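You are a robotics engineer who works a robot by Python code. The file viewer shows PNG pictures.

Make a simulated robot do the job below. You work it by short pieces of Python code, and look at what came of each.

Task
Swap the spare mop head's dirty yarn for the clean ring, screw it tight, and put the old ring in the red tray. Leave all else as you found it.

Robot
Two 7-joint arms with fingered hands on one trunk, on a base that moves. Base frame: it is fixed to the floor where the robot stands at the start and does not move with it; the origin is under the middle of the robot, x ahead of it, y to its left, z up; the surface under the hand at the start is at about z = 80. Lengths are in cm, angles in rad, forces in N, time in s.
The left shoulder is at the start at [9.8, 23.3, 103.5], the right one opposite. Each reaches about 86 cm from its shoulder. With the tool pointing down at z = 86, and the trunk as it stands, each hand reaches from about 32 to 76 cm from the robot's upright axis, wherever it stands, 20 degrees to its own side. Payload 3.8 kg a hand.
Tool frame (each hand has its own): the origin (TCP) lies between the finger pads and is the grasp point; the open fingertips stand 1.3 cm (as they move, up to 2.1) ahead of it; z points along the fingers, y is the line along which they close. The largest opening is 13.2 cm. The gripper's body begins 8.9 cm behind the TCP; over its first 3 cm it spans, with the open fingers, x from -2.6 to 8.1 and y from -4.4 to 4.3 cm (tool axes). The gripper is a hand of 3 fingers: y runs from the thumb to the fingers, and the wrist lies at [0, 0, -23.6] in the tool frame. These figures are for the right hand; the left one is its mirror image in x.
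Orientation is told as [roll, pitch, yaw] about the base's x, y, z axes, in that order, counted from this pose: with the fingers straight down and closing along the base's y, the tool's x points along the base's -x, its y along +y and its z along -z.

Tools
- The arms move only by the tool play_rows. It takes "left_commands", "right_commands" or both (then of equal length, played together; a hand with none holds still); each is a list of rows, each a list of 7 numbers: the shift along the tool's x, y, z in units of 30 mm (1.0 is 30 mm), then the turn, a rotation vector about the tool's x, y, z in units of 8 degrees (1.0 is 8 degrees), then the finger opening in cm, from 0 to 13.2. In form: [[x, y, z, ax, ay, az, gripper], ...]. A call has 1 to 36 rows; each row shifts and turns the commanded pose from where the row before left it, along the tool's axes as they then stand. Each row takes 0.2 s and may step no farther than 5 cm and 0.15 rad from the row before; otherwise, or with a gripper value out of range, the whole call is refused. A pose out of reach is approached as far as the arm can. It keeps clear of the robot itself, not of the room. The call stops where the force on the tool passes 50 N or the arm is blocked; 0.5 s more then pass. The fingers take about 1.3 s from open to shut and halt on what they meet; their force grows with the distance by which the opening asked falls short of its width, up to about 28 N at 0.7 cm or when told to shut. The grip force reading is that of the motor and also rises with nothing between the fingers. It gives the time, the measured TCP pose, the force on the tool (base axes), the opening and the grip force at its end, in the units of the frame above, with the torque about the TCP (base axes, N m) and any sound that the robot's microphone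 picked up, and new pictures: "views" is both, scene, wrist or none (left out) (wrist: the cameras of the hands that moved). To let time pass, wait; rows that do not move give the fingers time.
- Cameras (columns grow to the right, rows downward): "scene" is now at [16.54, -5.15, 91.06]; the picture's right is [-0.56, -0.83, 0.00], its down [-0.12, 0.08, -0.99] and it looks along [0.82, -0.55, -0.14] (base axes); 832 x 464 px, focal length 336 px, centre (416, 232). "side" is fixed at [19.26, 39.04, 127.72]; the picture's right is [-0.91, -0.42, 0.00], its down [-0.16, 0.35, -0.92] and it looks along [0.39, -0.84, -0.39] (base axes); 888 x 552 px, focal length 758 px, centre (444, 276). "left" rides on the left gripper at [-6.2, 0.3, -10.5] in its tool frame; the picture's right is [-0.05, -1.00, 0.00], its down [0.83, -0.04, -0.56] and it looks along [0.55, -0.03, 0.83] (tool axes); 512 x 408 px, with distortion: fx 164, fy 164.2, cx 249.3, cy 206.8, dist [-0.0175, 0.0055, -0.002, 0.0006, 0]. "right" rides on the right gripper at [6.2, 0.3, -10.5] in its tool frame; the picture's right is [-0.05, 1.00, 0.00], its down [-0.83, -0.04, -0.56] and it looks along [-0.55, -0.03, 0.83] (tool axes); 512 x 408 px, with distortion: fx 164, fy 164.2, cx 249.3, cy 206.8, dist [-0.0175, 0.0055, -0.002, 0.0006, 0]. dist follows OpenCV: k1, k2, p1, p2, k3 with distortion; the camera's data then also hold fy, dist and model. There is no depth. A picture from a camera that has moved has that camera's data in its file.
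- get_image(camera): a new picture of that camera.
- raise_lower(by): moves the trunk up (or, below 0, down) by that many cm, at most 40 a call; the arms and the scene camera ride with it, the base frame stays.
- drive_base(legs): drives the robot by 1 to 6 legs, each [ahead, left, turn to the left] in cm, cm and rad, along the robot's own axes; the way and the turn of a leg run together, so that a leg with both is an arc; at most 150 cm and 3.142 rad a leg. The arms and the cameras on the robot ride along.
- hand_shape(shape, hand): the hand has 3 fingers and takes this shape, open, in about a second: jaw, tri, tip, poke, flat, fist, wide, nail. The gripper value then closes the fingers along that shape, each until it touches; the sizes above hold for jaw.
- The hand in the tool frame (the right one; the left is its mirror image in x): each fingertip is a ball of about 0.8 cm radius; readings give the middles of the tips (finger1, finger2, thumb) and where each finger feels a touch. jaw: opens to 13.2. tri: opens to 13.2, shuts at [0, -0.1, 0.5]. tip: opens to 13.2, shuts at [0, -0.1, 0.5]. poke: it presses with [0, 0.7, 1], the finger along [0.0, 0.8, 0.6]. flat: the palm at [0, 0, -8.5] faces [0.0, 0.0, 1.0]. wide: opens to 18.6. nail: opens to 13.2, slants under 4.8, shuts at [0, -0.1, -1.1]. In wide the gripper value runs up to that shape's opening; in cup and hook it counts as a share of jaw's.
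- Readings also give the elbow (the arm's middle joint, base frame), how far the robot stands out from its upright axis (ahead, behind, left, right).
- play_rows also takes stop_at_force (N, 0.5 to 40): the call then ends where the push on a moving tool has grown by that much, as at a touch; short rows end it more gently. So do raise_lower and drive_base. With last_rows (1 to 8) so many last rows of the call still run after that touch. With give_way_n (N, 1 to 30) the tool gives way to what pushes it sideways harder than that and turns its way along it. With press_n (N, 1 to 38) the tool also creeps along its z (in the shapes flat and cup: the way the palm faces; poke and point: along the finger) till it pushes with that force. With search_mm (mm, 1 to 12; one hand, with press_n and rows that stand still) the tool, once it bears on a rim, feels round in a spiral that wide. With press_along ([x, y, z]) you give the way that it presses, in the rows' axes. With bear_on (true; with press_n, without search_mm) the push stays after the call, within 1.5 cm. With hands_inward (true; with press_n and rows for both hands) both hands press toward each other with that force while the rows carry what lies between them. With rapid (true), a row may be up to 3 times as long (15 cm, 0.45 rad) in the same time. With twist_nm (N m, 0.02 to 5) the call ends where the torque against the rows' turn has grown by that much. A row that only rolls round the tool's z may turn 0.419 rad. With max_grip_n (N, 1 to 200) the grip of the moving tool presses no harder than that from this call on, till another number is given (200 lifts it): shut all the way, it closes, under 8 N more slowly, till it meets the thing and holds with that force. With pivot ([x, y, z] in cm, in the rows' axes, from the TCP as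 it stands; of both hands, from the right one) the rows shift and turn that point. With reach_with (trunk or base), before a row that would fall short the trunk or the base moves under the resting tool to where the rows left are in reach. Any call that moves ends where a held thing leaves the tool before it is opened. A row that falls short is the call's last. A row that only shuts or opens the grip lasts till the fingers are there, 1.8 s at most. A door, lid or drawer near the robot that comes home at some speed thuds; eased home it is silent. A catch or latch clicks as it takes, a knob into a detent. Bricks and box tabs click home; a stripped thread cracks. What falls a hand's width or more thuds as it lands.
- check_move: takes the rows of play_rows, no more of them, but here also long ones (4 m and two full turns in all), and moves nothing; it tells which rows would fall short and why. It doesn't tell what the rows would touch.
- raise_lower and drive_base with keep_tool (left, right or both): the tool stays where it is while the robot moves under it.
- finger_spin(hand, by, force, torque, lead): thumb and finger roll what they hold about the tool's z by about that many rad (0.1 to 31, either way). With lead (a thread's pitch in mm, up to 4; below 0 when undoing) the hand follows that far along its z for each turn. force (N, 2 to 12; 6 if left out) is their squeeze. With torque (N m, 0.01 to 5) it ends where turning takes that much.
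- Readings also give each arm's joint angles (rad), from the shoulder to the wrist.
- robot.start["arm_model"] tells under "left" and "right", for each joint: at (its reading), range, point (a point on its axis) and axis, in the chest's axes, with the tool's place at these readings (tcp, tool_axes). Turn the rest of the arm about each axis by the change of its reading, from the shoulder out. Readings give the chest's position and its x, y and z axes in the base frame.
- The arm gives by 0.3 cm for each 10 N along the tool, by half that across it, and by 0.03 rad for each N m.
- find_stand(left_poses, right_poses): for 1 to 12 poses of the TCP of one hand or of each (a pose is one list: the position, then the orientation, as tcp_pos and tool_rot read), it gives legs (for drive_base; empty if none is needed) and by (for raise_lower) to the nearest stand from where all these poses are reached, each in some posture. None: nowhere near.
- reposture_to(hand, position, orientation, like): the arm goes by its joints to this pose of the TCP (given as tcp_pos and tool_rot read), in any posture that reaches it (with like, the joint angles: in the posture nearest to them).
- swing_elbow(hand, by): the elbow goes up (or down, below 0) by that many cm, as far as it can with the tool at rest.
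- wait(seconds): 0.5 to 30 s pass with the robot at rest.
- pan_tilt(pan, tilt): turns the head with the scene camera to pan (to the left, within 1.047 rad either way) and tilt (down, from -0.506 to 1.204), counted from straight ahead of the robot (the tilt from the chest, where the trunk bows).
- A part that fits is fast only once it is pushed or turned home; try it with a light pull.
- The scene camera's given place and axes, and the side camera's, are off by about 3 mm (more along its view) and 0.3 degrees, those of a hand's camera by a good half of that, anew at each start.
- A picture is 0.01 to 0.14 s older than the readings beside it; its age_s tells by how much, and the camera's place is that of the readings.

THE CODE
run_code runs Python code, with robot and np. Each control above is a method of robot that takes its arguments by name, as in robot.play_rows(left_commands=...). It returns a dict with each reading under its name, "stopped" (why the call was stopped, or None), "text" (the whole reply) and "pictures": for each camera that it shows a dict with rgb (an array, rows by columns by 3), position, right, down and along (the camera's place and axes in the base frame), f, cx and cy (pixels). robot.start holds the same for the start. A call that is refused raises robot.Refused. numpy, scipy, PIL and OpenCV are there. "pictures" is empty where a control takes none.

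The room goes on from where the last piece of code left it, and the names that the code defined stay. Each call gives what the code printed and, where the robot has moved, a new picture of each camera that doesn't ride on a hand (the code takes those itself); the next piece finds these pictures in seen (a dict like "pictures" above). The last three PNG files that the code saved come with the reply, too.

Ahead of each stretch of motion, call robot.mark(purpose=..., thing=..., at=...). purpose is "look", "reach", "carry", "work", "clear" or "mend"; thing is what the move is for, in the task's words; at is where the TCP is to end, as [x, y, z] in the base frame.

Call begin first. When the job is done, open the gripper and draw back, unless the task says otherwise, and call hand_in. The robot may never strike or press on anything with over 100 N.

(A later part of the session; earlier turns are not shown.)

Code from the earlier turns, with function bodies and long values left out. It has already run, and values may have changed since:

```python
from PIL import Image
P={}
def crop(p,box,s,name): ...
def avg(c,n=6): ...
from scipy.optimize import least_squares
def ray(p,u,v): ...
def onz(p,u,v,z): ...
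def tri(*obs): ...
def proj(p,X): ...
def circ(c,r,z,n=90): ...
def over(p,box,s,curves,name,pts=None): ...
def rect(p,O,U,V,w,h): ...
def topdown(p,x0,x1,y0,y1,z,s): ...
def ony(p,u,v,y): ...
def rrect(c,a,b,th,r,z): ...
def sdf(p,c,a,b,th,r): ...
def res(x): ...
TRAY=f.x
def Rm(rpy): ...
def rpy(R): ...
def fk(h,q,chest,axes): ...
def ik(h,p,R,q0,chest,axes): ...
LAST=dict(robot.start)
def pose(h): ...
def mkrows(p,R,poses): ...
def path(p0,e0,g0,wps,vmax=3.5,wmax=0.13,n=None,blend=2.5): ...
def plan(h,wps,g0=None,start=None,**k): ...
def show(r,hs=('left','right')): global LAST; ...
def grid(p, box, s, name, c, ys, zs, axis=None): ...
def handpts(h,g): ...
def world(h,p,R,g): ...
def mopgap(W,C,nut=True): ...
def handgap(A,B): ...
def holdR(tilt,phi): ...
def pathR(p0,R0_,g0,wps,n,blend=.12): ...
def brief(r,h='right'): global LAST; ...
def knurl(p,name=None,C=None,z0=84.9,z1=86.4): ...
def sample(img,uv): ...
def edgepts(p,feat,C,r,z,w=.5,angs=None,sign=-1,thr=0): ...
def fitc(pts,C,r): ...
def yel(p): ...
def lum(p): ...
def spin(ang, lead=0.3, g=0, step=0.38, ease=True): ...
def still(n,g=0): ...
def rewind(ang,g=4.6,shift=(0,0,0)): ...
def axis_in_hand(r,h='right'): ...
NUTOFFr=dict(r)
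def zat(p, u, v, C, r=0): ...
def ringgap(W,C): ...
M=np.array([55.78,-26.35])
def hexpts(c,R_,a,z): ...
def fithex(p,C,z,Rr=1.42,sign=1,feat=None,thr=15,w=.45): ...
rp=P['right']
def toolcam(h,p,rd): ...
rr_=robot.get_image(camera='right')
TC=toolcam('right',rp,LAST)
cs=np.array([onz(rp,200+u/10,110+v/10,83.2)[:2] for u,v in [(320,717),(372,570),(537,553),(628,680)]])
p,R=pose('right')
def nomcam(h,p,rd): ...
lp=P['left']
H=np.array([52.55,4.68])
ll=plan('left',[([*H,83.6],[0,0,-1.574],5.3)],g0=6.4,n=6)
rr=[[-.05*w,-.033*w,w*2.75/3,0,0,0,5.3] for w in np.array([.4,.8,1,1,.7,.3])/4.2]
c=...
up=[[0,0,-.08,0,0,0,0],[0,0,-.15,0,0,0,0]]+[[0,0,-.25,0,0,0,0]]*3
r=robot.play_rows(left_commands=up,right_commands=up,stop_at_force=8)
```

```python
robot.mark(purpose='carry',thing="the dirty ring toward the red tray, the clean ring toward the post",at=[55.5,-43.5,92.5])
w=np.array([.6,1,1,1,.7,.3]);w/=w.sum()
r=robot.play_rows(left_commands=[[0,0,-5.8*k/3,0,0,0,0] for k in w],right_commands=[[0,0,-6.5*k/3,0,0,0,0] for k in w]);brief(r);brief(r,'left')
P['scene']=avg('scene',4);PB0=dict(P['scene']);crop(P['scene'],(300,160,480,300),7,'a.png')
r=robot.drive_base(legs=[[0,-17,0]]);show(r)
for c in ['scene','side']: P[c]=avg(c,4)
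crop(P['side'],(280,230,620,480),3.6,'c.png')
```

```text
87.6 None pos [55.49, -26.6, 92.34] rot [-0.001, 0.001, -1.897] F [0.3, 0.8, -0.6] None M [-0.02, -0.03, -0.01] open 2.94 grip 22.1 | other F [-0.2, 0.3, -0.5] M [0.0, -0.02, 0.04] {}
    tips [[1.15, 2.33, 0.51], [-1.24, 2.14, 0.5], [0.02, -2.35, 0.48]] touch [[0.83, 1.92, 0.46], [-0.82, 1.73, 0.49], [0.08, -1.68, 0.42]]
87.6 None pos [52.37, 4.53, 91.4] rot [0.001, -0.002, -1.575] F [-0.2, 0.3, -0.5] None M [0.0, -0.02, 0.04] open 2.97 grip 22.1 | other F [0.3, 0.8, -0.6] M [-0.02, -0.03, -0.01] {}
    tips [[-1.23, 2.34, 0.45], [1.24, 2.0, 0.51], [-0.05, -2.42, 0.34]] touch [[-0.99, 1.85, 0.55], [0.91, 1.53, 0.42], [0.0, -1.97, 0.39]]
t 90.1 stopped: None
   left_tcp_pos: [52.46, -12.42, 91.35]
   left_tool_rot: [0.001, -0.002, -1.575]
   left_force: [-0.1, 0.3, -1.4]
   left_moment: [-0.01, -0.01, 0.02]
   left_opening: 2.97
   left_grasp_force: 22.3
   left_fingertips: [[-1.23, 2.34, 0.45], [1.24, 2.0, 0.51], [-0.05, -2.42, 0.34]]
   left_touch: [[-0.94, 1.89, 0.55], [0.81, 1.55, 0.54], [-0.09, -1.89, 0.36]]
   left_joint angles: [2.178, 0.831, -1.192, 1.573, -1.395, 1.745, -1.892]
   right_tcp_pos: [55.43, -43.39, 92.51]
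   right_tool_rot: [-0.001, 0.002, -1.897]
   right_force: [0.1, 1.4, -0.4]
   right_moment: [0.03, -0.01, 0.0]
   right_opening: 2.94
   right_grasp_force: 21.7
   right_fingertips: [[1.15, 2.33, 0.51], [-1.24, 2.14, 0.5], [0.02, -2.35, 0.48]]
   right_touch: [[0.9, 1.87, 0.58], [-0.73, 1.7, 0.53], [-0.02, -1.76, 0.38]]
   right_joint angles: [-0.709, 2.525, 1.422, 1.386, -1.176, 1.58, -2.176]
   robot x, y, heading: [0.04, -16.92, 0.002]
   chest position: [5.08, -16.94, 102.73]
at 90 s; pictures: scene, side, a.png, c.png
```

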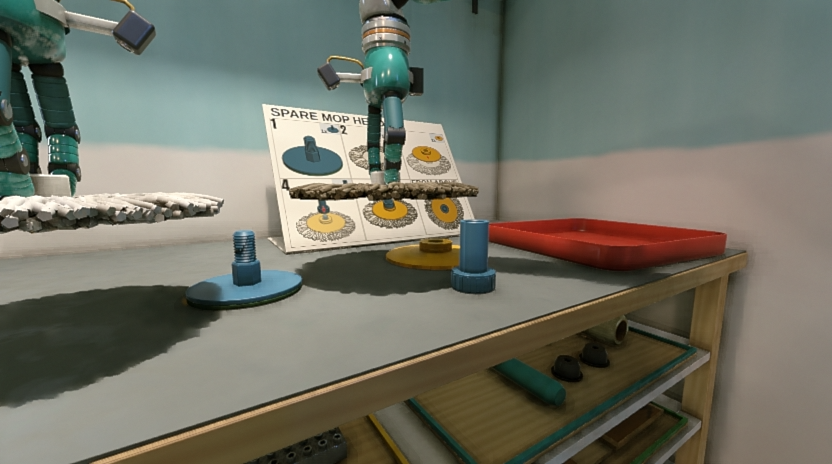

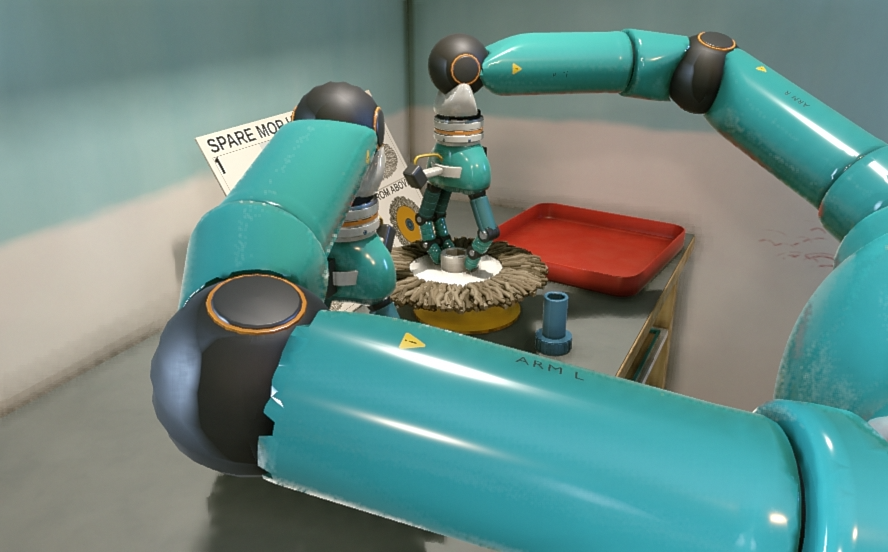

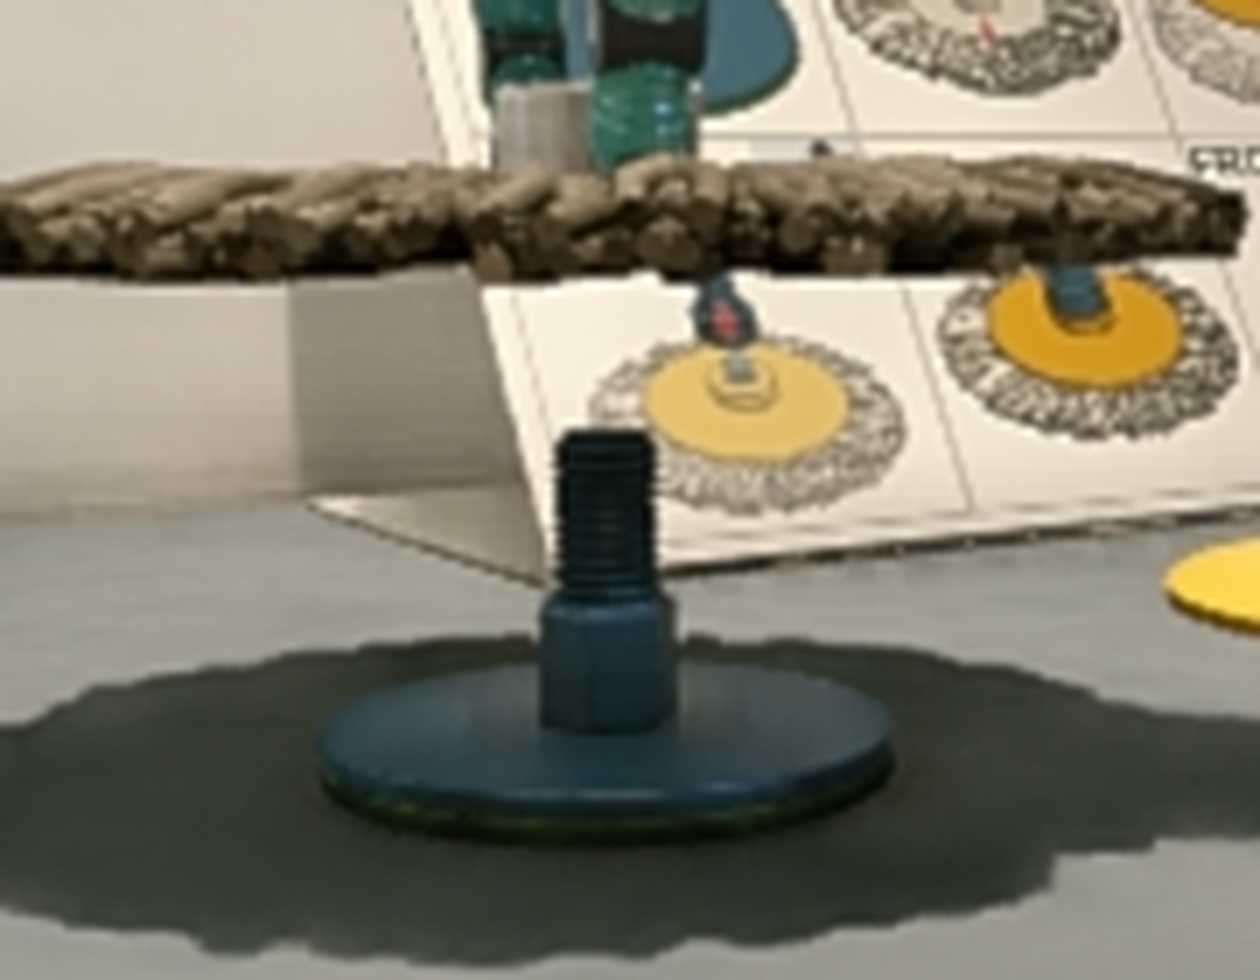

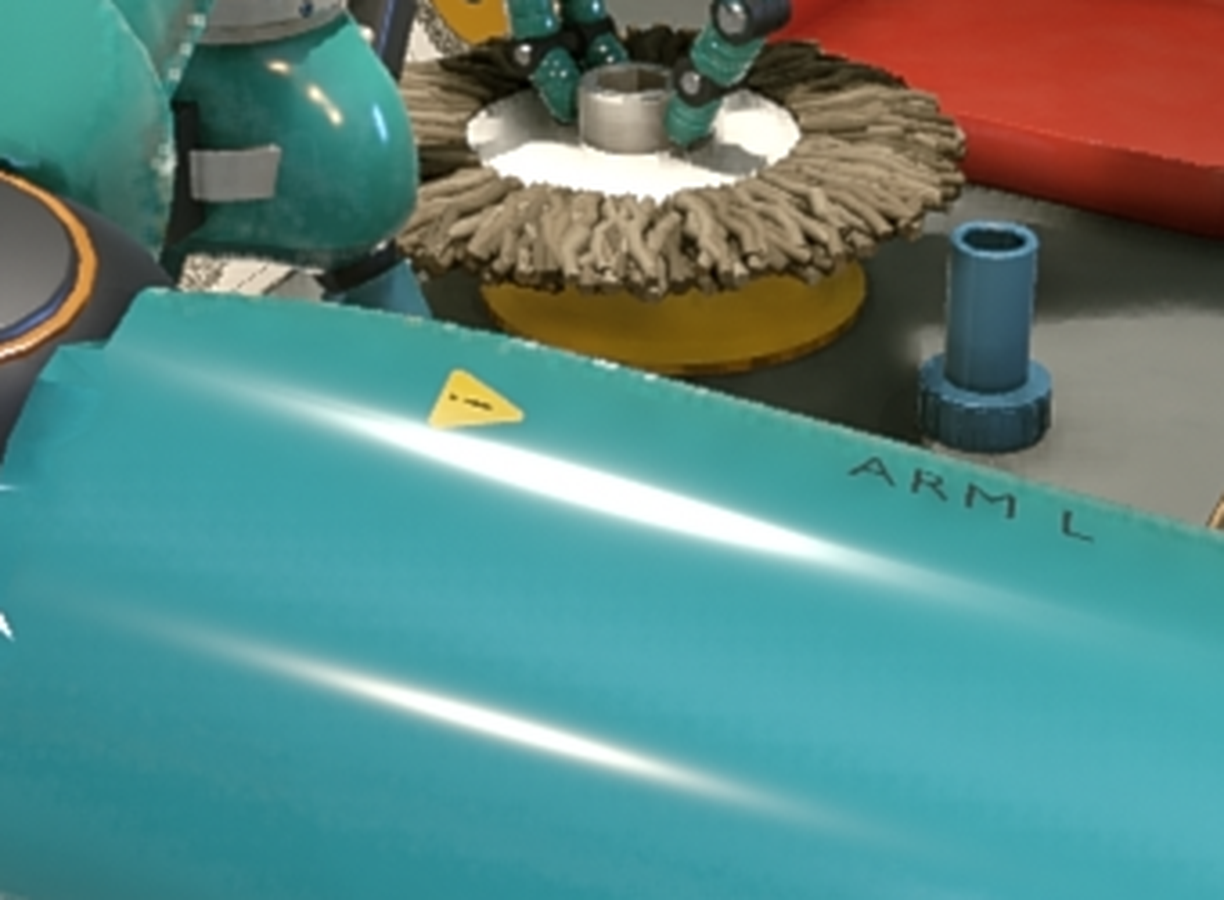

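```python
PB1=dict(P['scene'])
M=np.array([55.6,-26.45])
def postcur(C,a,R_=1.36):
    cur=[hexpts(C,R_,a,82.75),hexpts(C,R_,a,80.7),circ(C,1,86.1),circ(C,5.45,80.7)]
    return cur
over(PB0,(340,210,432,285),12,postcur(M,np.radians(45.5)),'a.png')
over(PB1,(180,220,310,315),9,postcur(M,np.radians(45.5)),'b.png')
cur=[rrect(TRAY[:2],*TRAY[2:5],3,TRAY[5]),rrect(TRAY[:2],*TRAY[2:5],3,80)]
over(PB1,(470,200,760,290),4.5,cur,'c.png')
rr=plan('right',[([50.5,-74,92.3],[0,0,-2.25],0),([49.1,-83.2,90.5],[0,0,-2.35],0),([49.1,-83.2,84.6],[0,0,-2.35],0)],g0=0,vmax=3.2)
print(len(rr),robot.check_move(right_commands=rr)['text'])
```

```text
17 every row is in reach
right fingertips at the last pose, as now bent (base frame): [[51.8, -84.1, 84.1], [49.9, -85.6, 84.1], [47.6, -81.7, 84.2]]
at 90 s; pictures: scene, side, a.png, b.png, c.png
```

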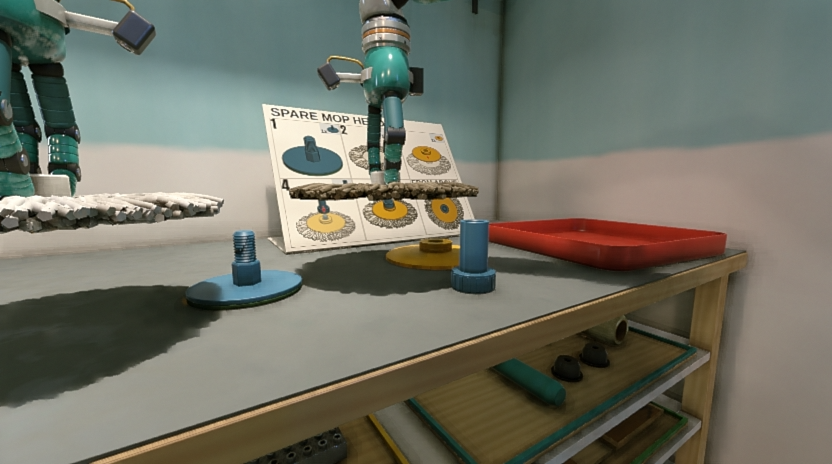

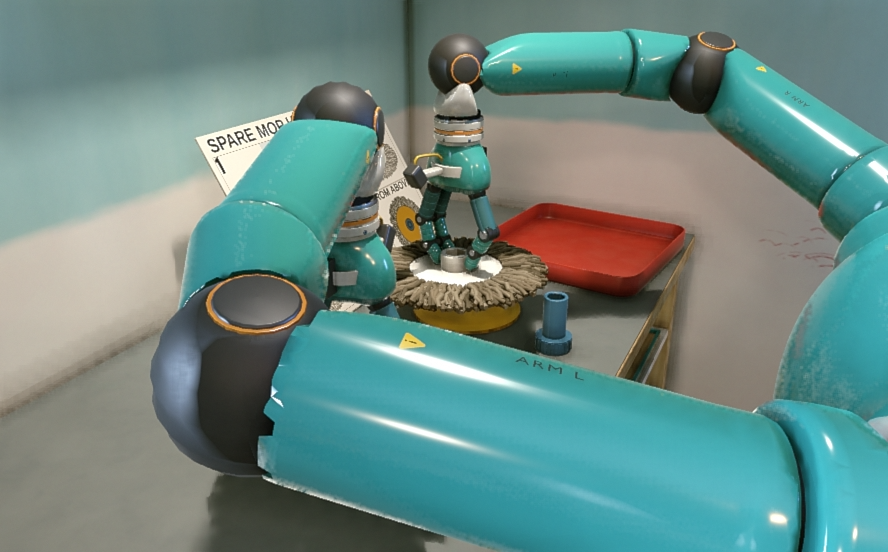

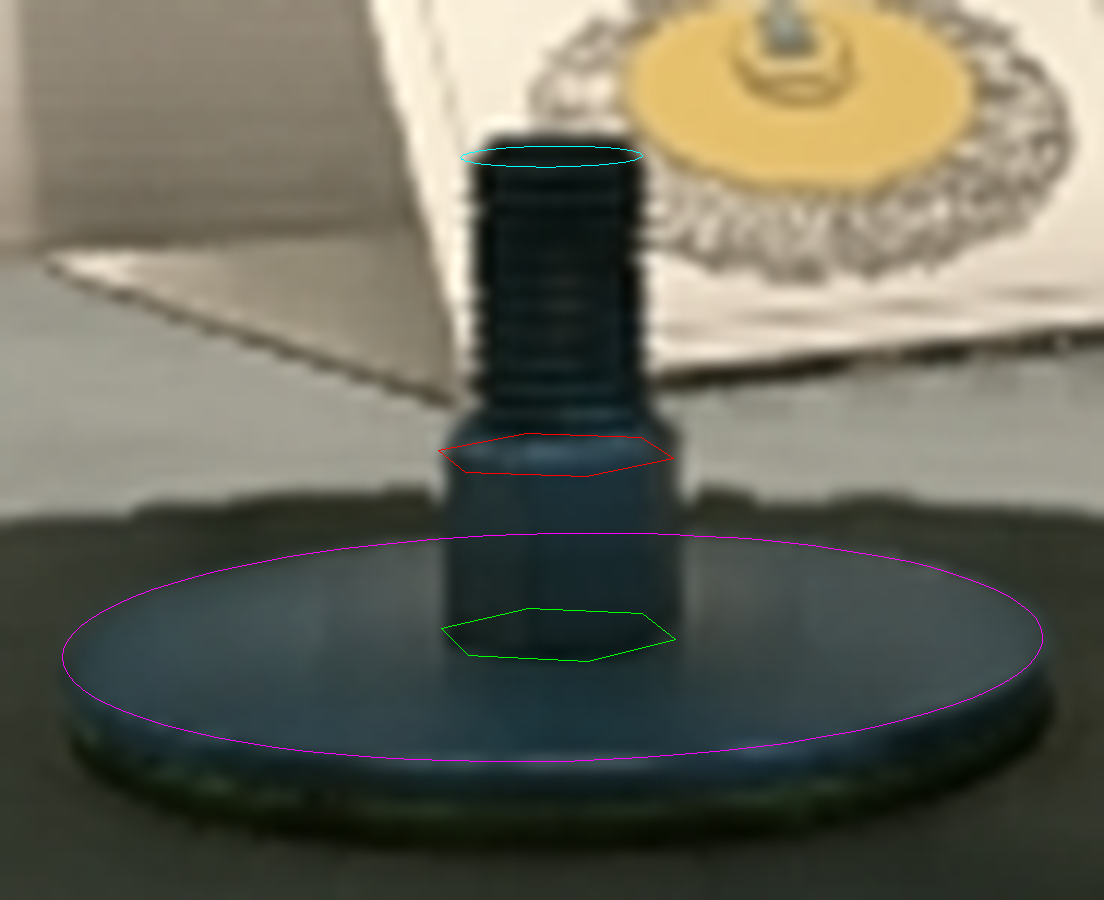

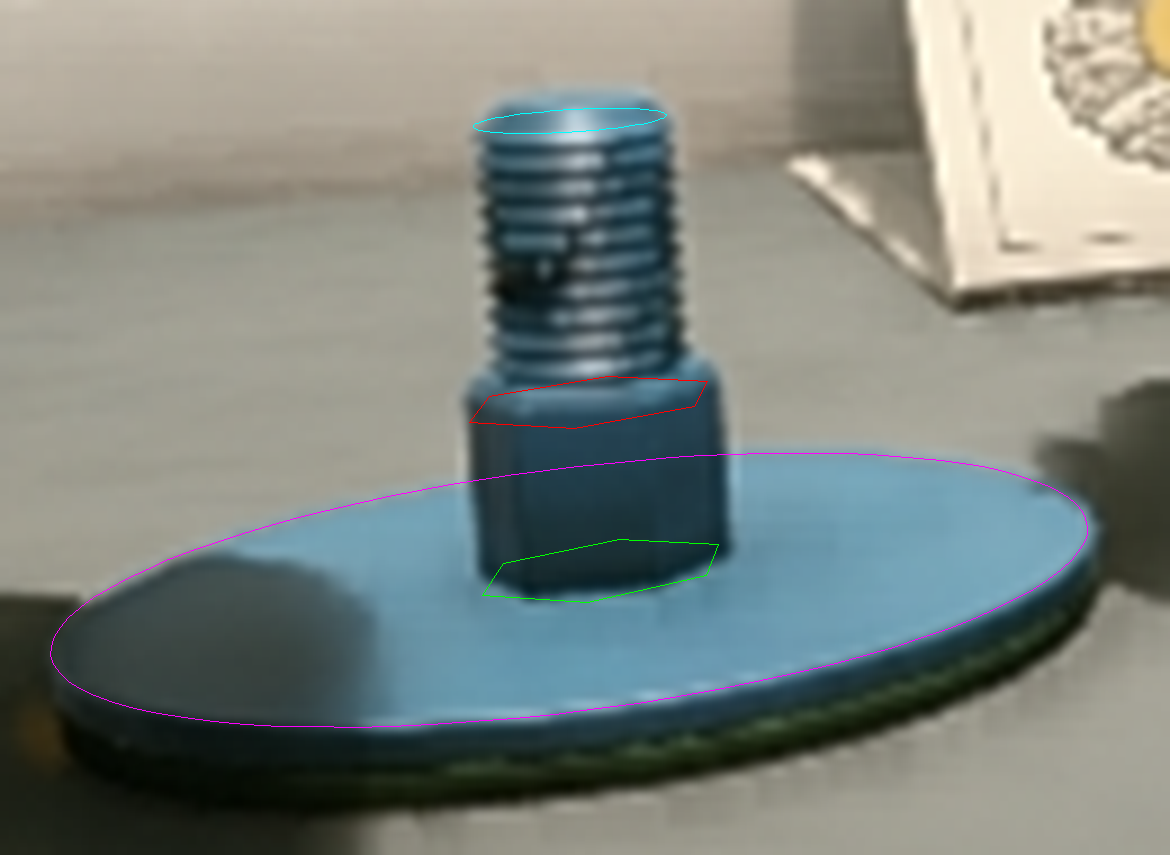

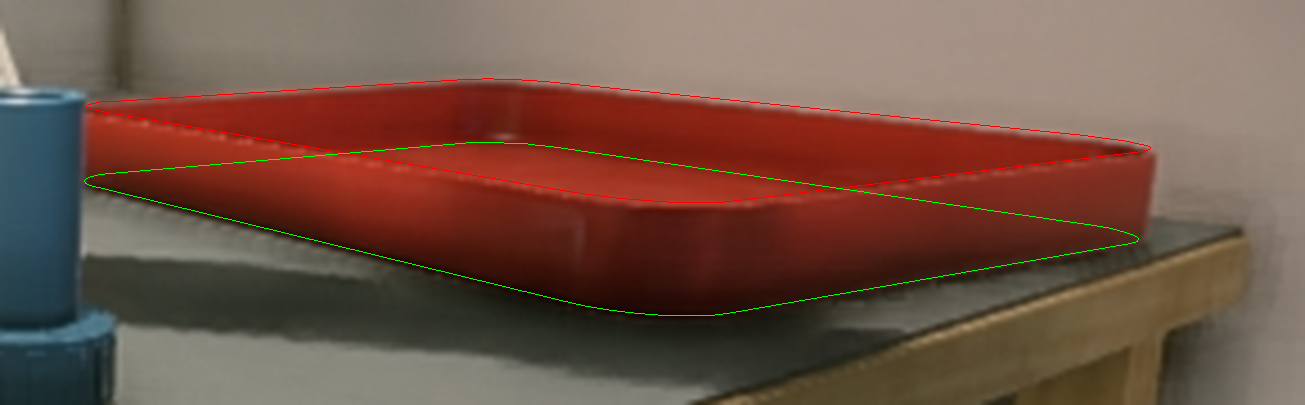

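```python
def enh(p,box,s,lo,hi):
    a=p['rgb'][box[1]:box[3],box[0]:box[2]].astype(float).mean(2)
    a=np.clip((a-lo)/(hi-lo),0,1)*255
    return Image.fromarray(a.astype(np.uint8)).resize((a.shape[1]*s,a.shape[0]*s),Image.BICUBIC)
PB1=avg('scene',10)
im=Image.new('L',(1500,700))
im.paste(enh(PB0,(372,238,402,272),20,20,70),(0,0));im.paste(enh(PB1,(226,254,268,292),18,25,100),(700,0));im.save('a.png')
print(PB0['rgb'][250:259,374:400].astype(float).mean((0,2)).round(0))
print(PB1['rgb'][270:279,230:264].astype(float).mean((0,2)).round(0))
print(PB0['rgb'][250:259,374:400,2].astype(float).mean(0).round(0))
print(PB1['rgb'][270:279,230:264,2].astype(float).mean(0).round(0))
```

```text
[67. 70. 75. 45. 38. 40. 40. 40. 40. 39. 37. 38. 39. 39. 39. 40. 39. 39.
 39. 39. 42. 43. 56. 83. 73. 69.]
[159. 162.  98.  52.  51.  54.  54.  47.  51.  52.  52.  52.  53.  53.
  53.  53.  52.  52.  51.  51.  51.  51.  51.  52.  51.  51.  51.  51.
  51.  45.  72. 150. 153. 151.]
[63. 67. 73. 47. 42. 45. 46. 46. 46. 45. 45. 47. 49. 49. 50. 50. 49. 49.
 48. 46. 46. 44. 55. 80. 69. 65.]
[172. 174. 110.  61.  60.  63.  64.  59.  66.  68.  69.  69.  69.  69.
  69.  69.  68.  68.  67.  66.  66.  66.  67.  68.  67.  67.  67.  67.
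  67.  61.  90. 172. 177. 176.]
at 90 s; pictures: a.png
```

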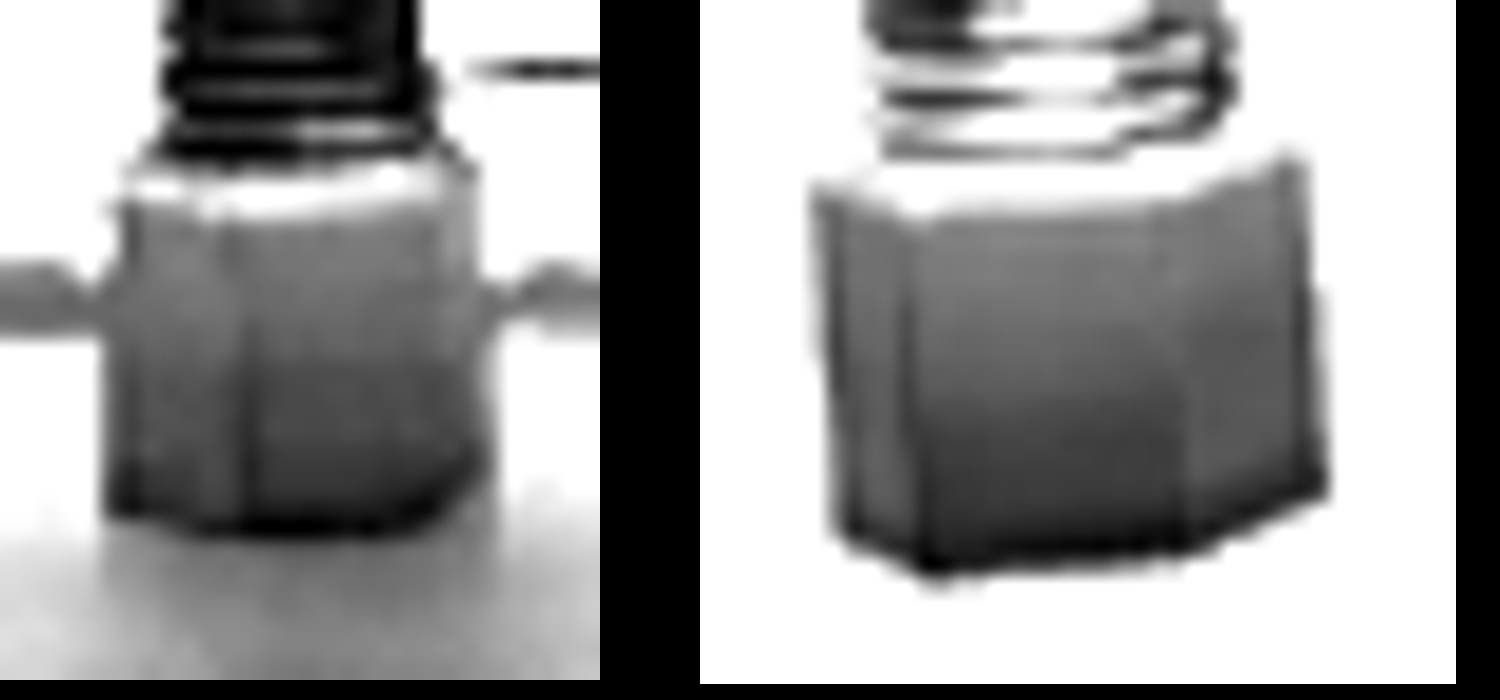

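```python
M=np.array([55.66,-26.40]);YL=-1.79
off=Rm([0,0,YL])@np.array([-.12,.06,0])
LT=M-off[:2];print(LT)
rr=plan('right',[([50.5,-74,92.3],[0,0,-2.25],0),([49.1,-83.2,90.5],[0,0,-2.35],0),([49.1,-83.2,87.3],[0,0,-2.35],0)],g0=0,n=17)
ll=plan('left',[([*LT,90.8],[0,0,YL],0),([*LT,89.7],[0,0,YL],0)],g0=0,n=17,blend=1.0)
c=robot.check_move(left_commands=ll,right_commands=rr)['text'];print(c)
assert c.startswith('every')
robot.mark(purpose='carry',thing="the dirty ring into the red tray (right), the clean ring over the post (left)",at=[49.1,-83.2,83.2])
r=robot.play_rows(left_commands=ll,right_commands=rr);brief(r);brief(r,'left')
for c in ['scene','left','right']: P[c]=avg(c,3)
crop(P['right'],(0,0,512,408),2.2,'c.png');crop(P['scene'],(120,130,400,330),4.5,'a.png');crop(P['scene'],(470,150,760,300),4.5,'b.png')
```

```text
[ 55.628 -26.27 ]
every row is in reach
left fingertips at the last pose, as now bent (base frame): [[57.6, -27.8, 89.3], [57.8, -25.4, 89.3], [53.3, -25.6, 89.4]]
right fingertips at the last pose, as now bent (base frame): [[51.8, -84.1, 86.8], [49.9, -85.6, 86.8], [47.6, -81.6, 86.9]]
93.8 None pos [49.23, -83.26, 87.24] rot [0.0, -0.003, -2.349] F [0.6, -0.7, -1.3] None M [0.02, 0.0, 0.04] open 2.95 grip 22.1 | other F [0.1, 0.1, -1.5] M [0.0, 0.01, -0.03] {}
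    tips [[1.15, 2.33, 0.51], [-1.24, 2.14, 0.5], [0.02, -2.35, 0.48]] touch [[0.92, 1.92, 0.58], [-0.79, 1.65, 0.5], [0.04, -1.7, 0.35]]
93.8 None pos [55.61, -26.23, 89.85] rot [-0.001, 0.003, -1.787] F [0.1, 0.1, -1.5] None M [0.0, 0.01, -0.03] open 2.96 grip 22.6 | other F [0.6, -0.7, -1.3] M [0.02, 0.0, 0.04] {}
    tips [[-1.23, 2.34, 0.45], [1.24, 2.0, 0.51], [-0.05, -2.42, 0.34]] touch [[-0.98, 1.85, 0.49], [1.0, 1.6, 0.49], [-0.09, -1.88, 0.39]]
at 94 s; pictures: scene, side, c.png, a.png, b.png
```

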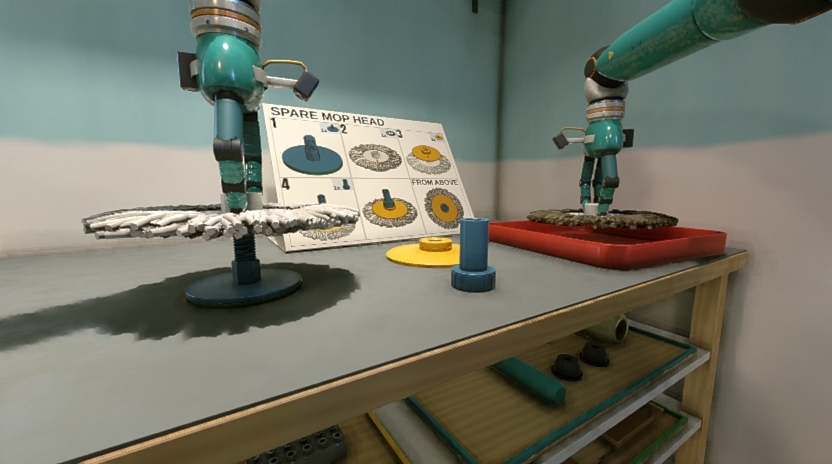

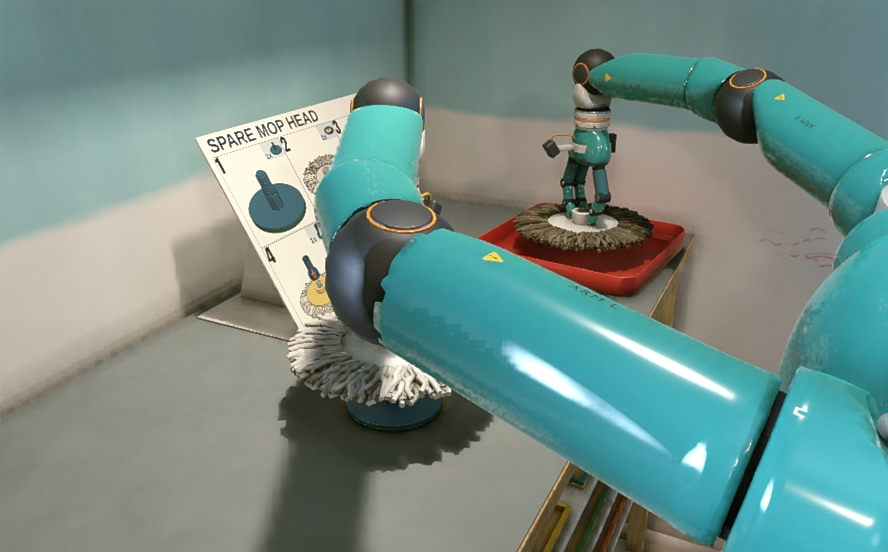

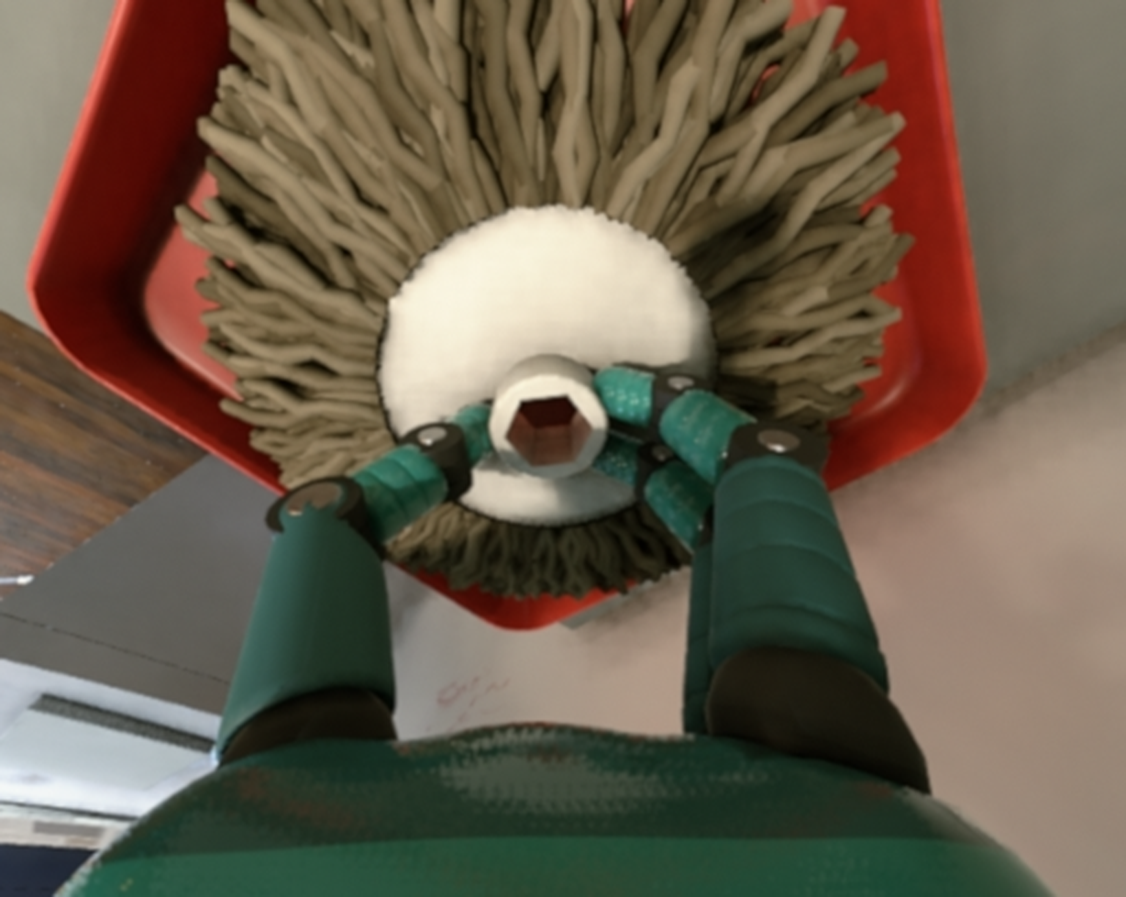

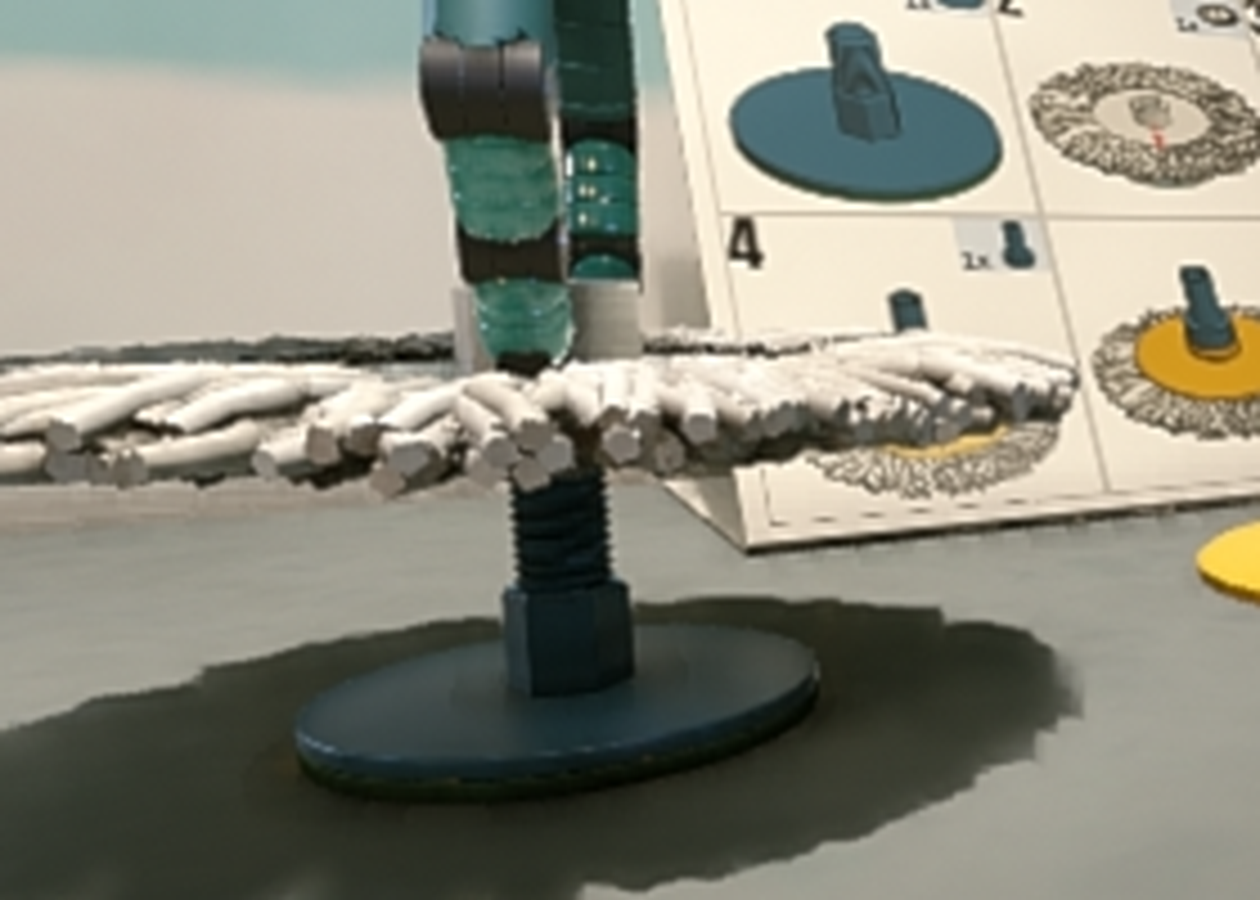

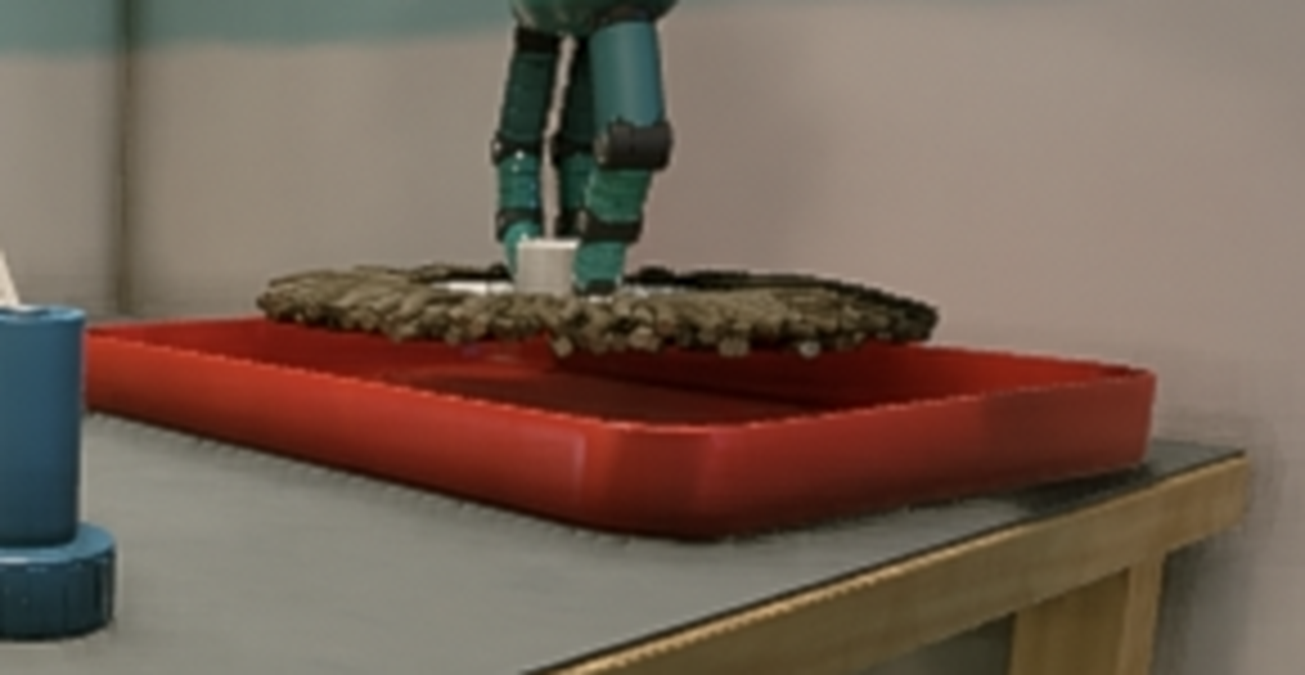

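```python
cur=[rrect(TRAY[:2],*TRAY[2:5],3,TRAY[5]),circ([49.23,-83.26],12.5,83.35)]
over(P['right'],(0,0,512,408),2.2,cur,'c.png')
rp=P['right']
rim=[(120,0),(75,135),(100,378),(200,440),(420,583),(600,603),(880,468),(960,190),(942,0)]
pts=[onz(rp,u/2.2,v/2.2,83.3) for u,v in rim]
f=least_squares(lambda x:[sdf(q,x[:2],x[2],x[2],x[3],3) for q in pts],[49,-83,14.3,-.14]);print(f.x,f.fun)
```

```text
[ 49.217 -82.613  14.668  -0.146] [ 0.015  0.014 -0.05  -0.127  0.149  0.178 -0.15  -0.056  0.028]
at 94 s; pictures: c.png
```

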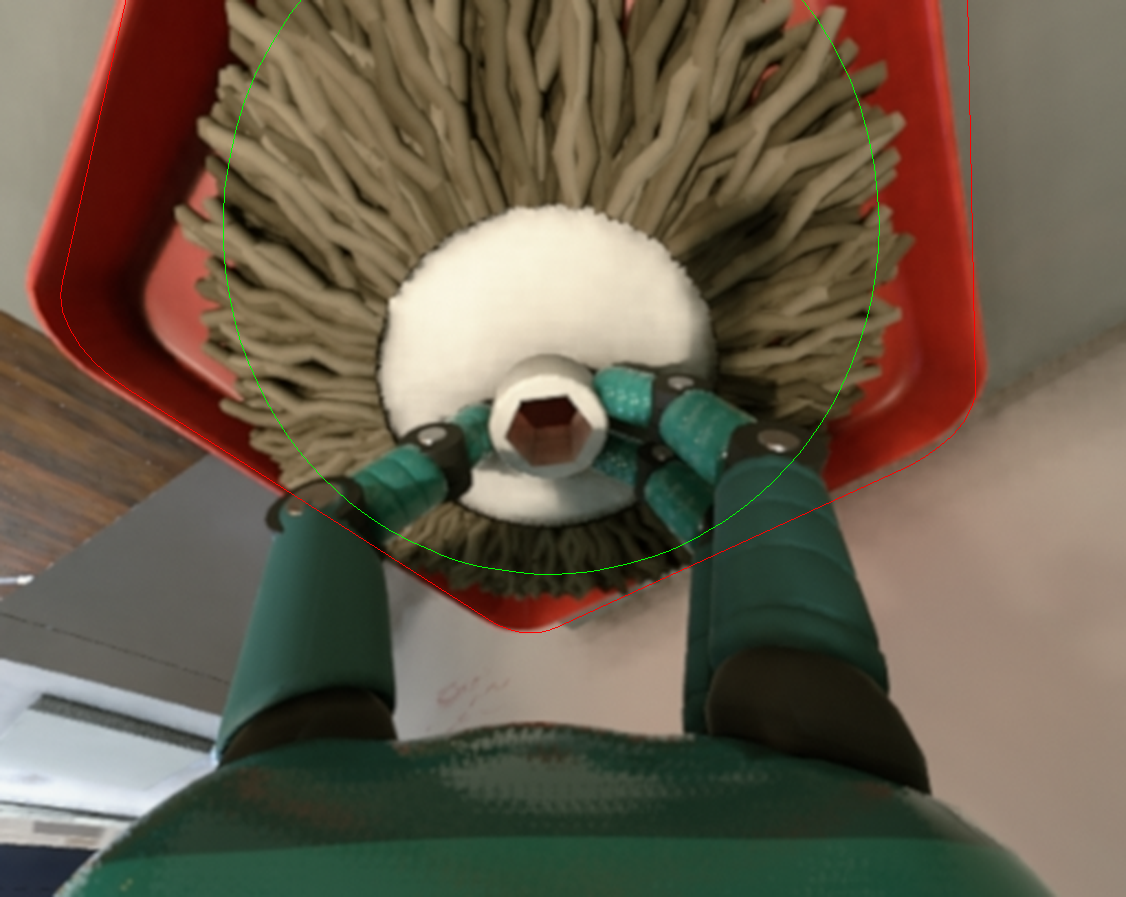

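```python
robot.mark(purpose='carry',thing="the dirty ring, down into the red tray",at=[49.2,-82.65,83.2])
rr=plan('right',[([49.2,-82.65,86.3],[0,0,-2.349],0),([49.2,-82.65,84.1],[0,0,-2.349],0)],g0=0,n=5,blend=.5)
r=robot.play_rows(right_commands=rr);brief(r)
r=robot.play_rows(right_commands=[[0,0,.1,0,0,0,0]]*6,stop_at_force=3);brief(r)
if r['stopped'] and r['right_tcp_pos'][2]<83.8:
    robot.mark(purpose='clear',thing="the dirty ring",at=[49.2,-82.65,88])
    r=robot.play_rows(right_commands=still(1,5.2));brief(r)
for c in ['scene','left','right']: P[c]=avg(c,3)
crop(P['right'],(0,0,512,408),2.2,'c.png');crop(P['scene'],(120,130,400,330),4.5,'a.png')
```

```text
95.1 None pos [49.29, -82.53, 84.04] rot [0.001, 0.002, -2.348] F [0.3, -0.4, 0.3] None M [0.02, 0.01, -0.02] open 2.95 grip 21.9 | other F [0.8, 0.6, -1.3] M [0.0, 0.02, 0.0] {}
    tips [[1.15, 2.33, 0.51], [-1.24, 2.14, 0.5], [0.02, -2.35, 0.48]] touch [[0.87, 1.85, 0.5], [-0.87, 1.66, 0.43], [0.01, -1.64, 0.37]]
96.6 stopped in row 5 (right hand): the force on the tool changed by as much as was asked; the commanded pose now lies on the row's line, as far along as the tool got pos [49.21, -82.7, 83.19] rot [0.003, 0.002, -2.348] F [-0.3, 0.7, 0.7] None M [-0.05, -0.04, -0.03] open 2.94 grip 22.0 | other F [-0.2, -0.4, -0.4] M [0.01, 0.02, 0.02] {}
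    tips [[1.15, 2.33, 0.51], [-1.24, 2.14, 0.5], [0.02, -2.35, 0.48]] touch [[0.86, 1.91, 0.51], [-0.81, 1.78, 0.56], [0.0, -1.6, 0.41]]
97.8 None pos [49.2, -82.7, 83.19] rot [0.001, 0.002, -2.348] F [0.5, -0.5, -0.4] [0.23, -0.16, 0.05] M [-0.01, 0.01, -0.01] open 5.16 grip 0.1 | other F [0.3, -0.3, -0.2] M [-0.01, 0.0, 0.02] {}
    tips [[1.19, 3.36, 0.43], [-1.15, 3.41, 0.51], [0.0, -3.51, 0.42]] touch None
at 98 s; pictures: scene, side, c.png, a.png
```

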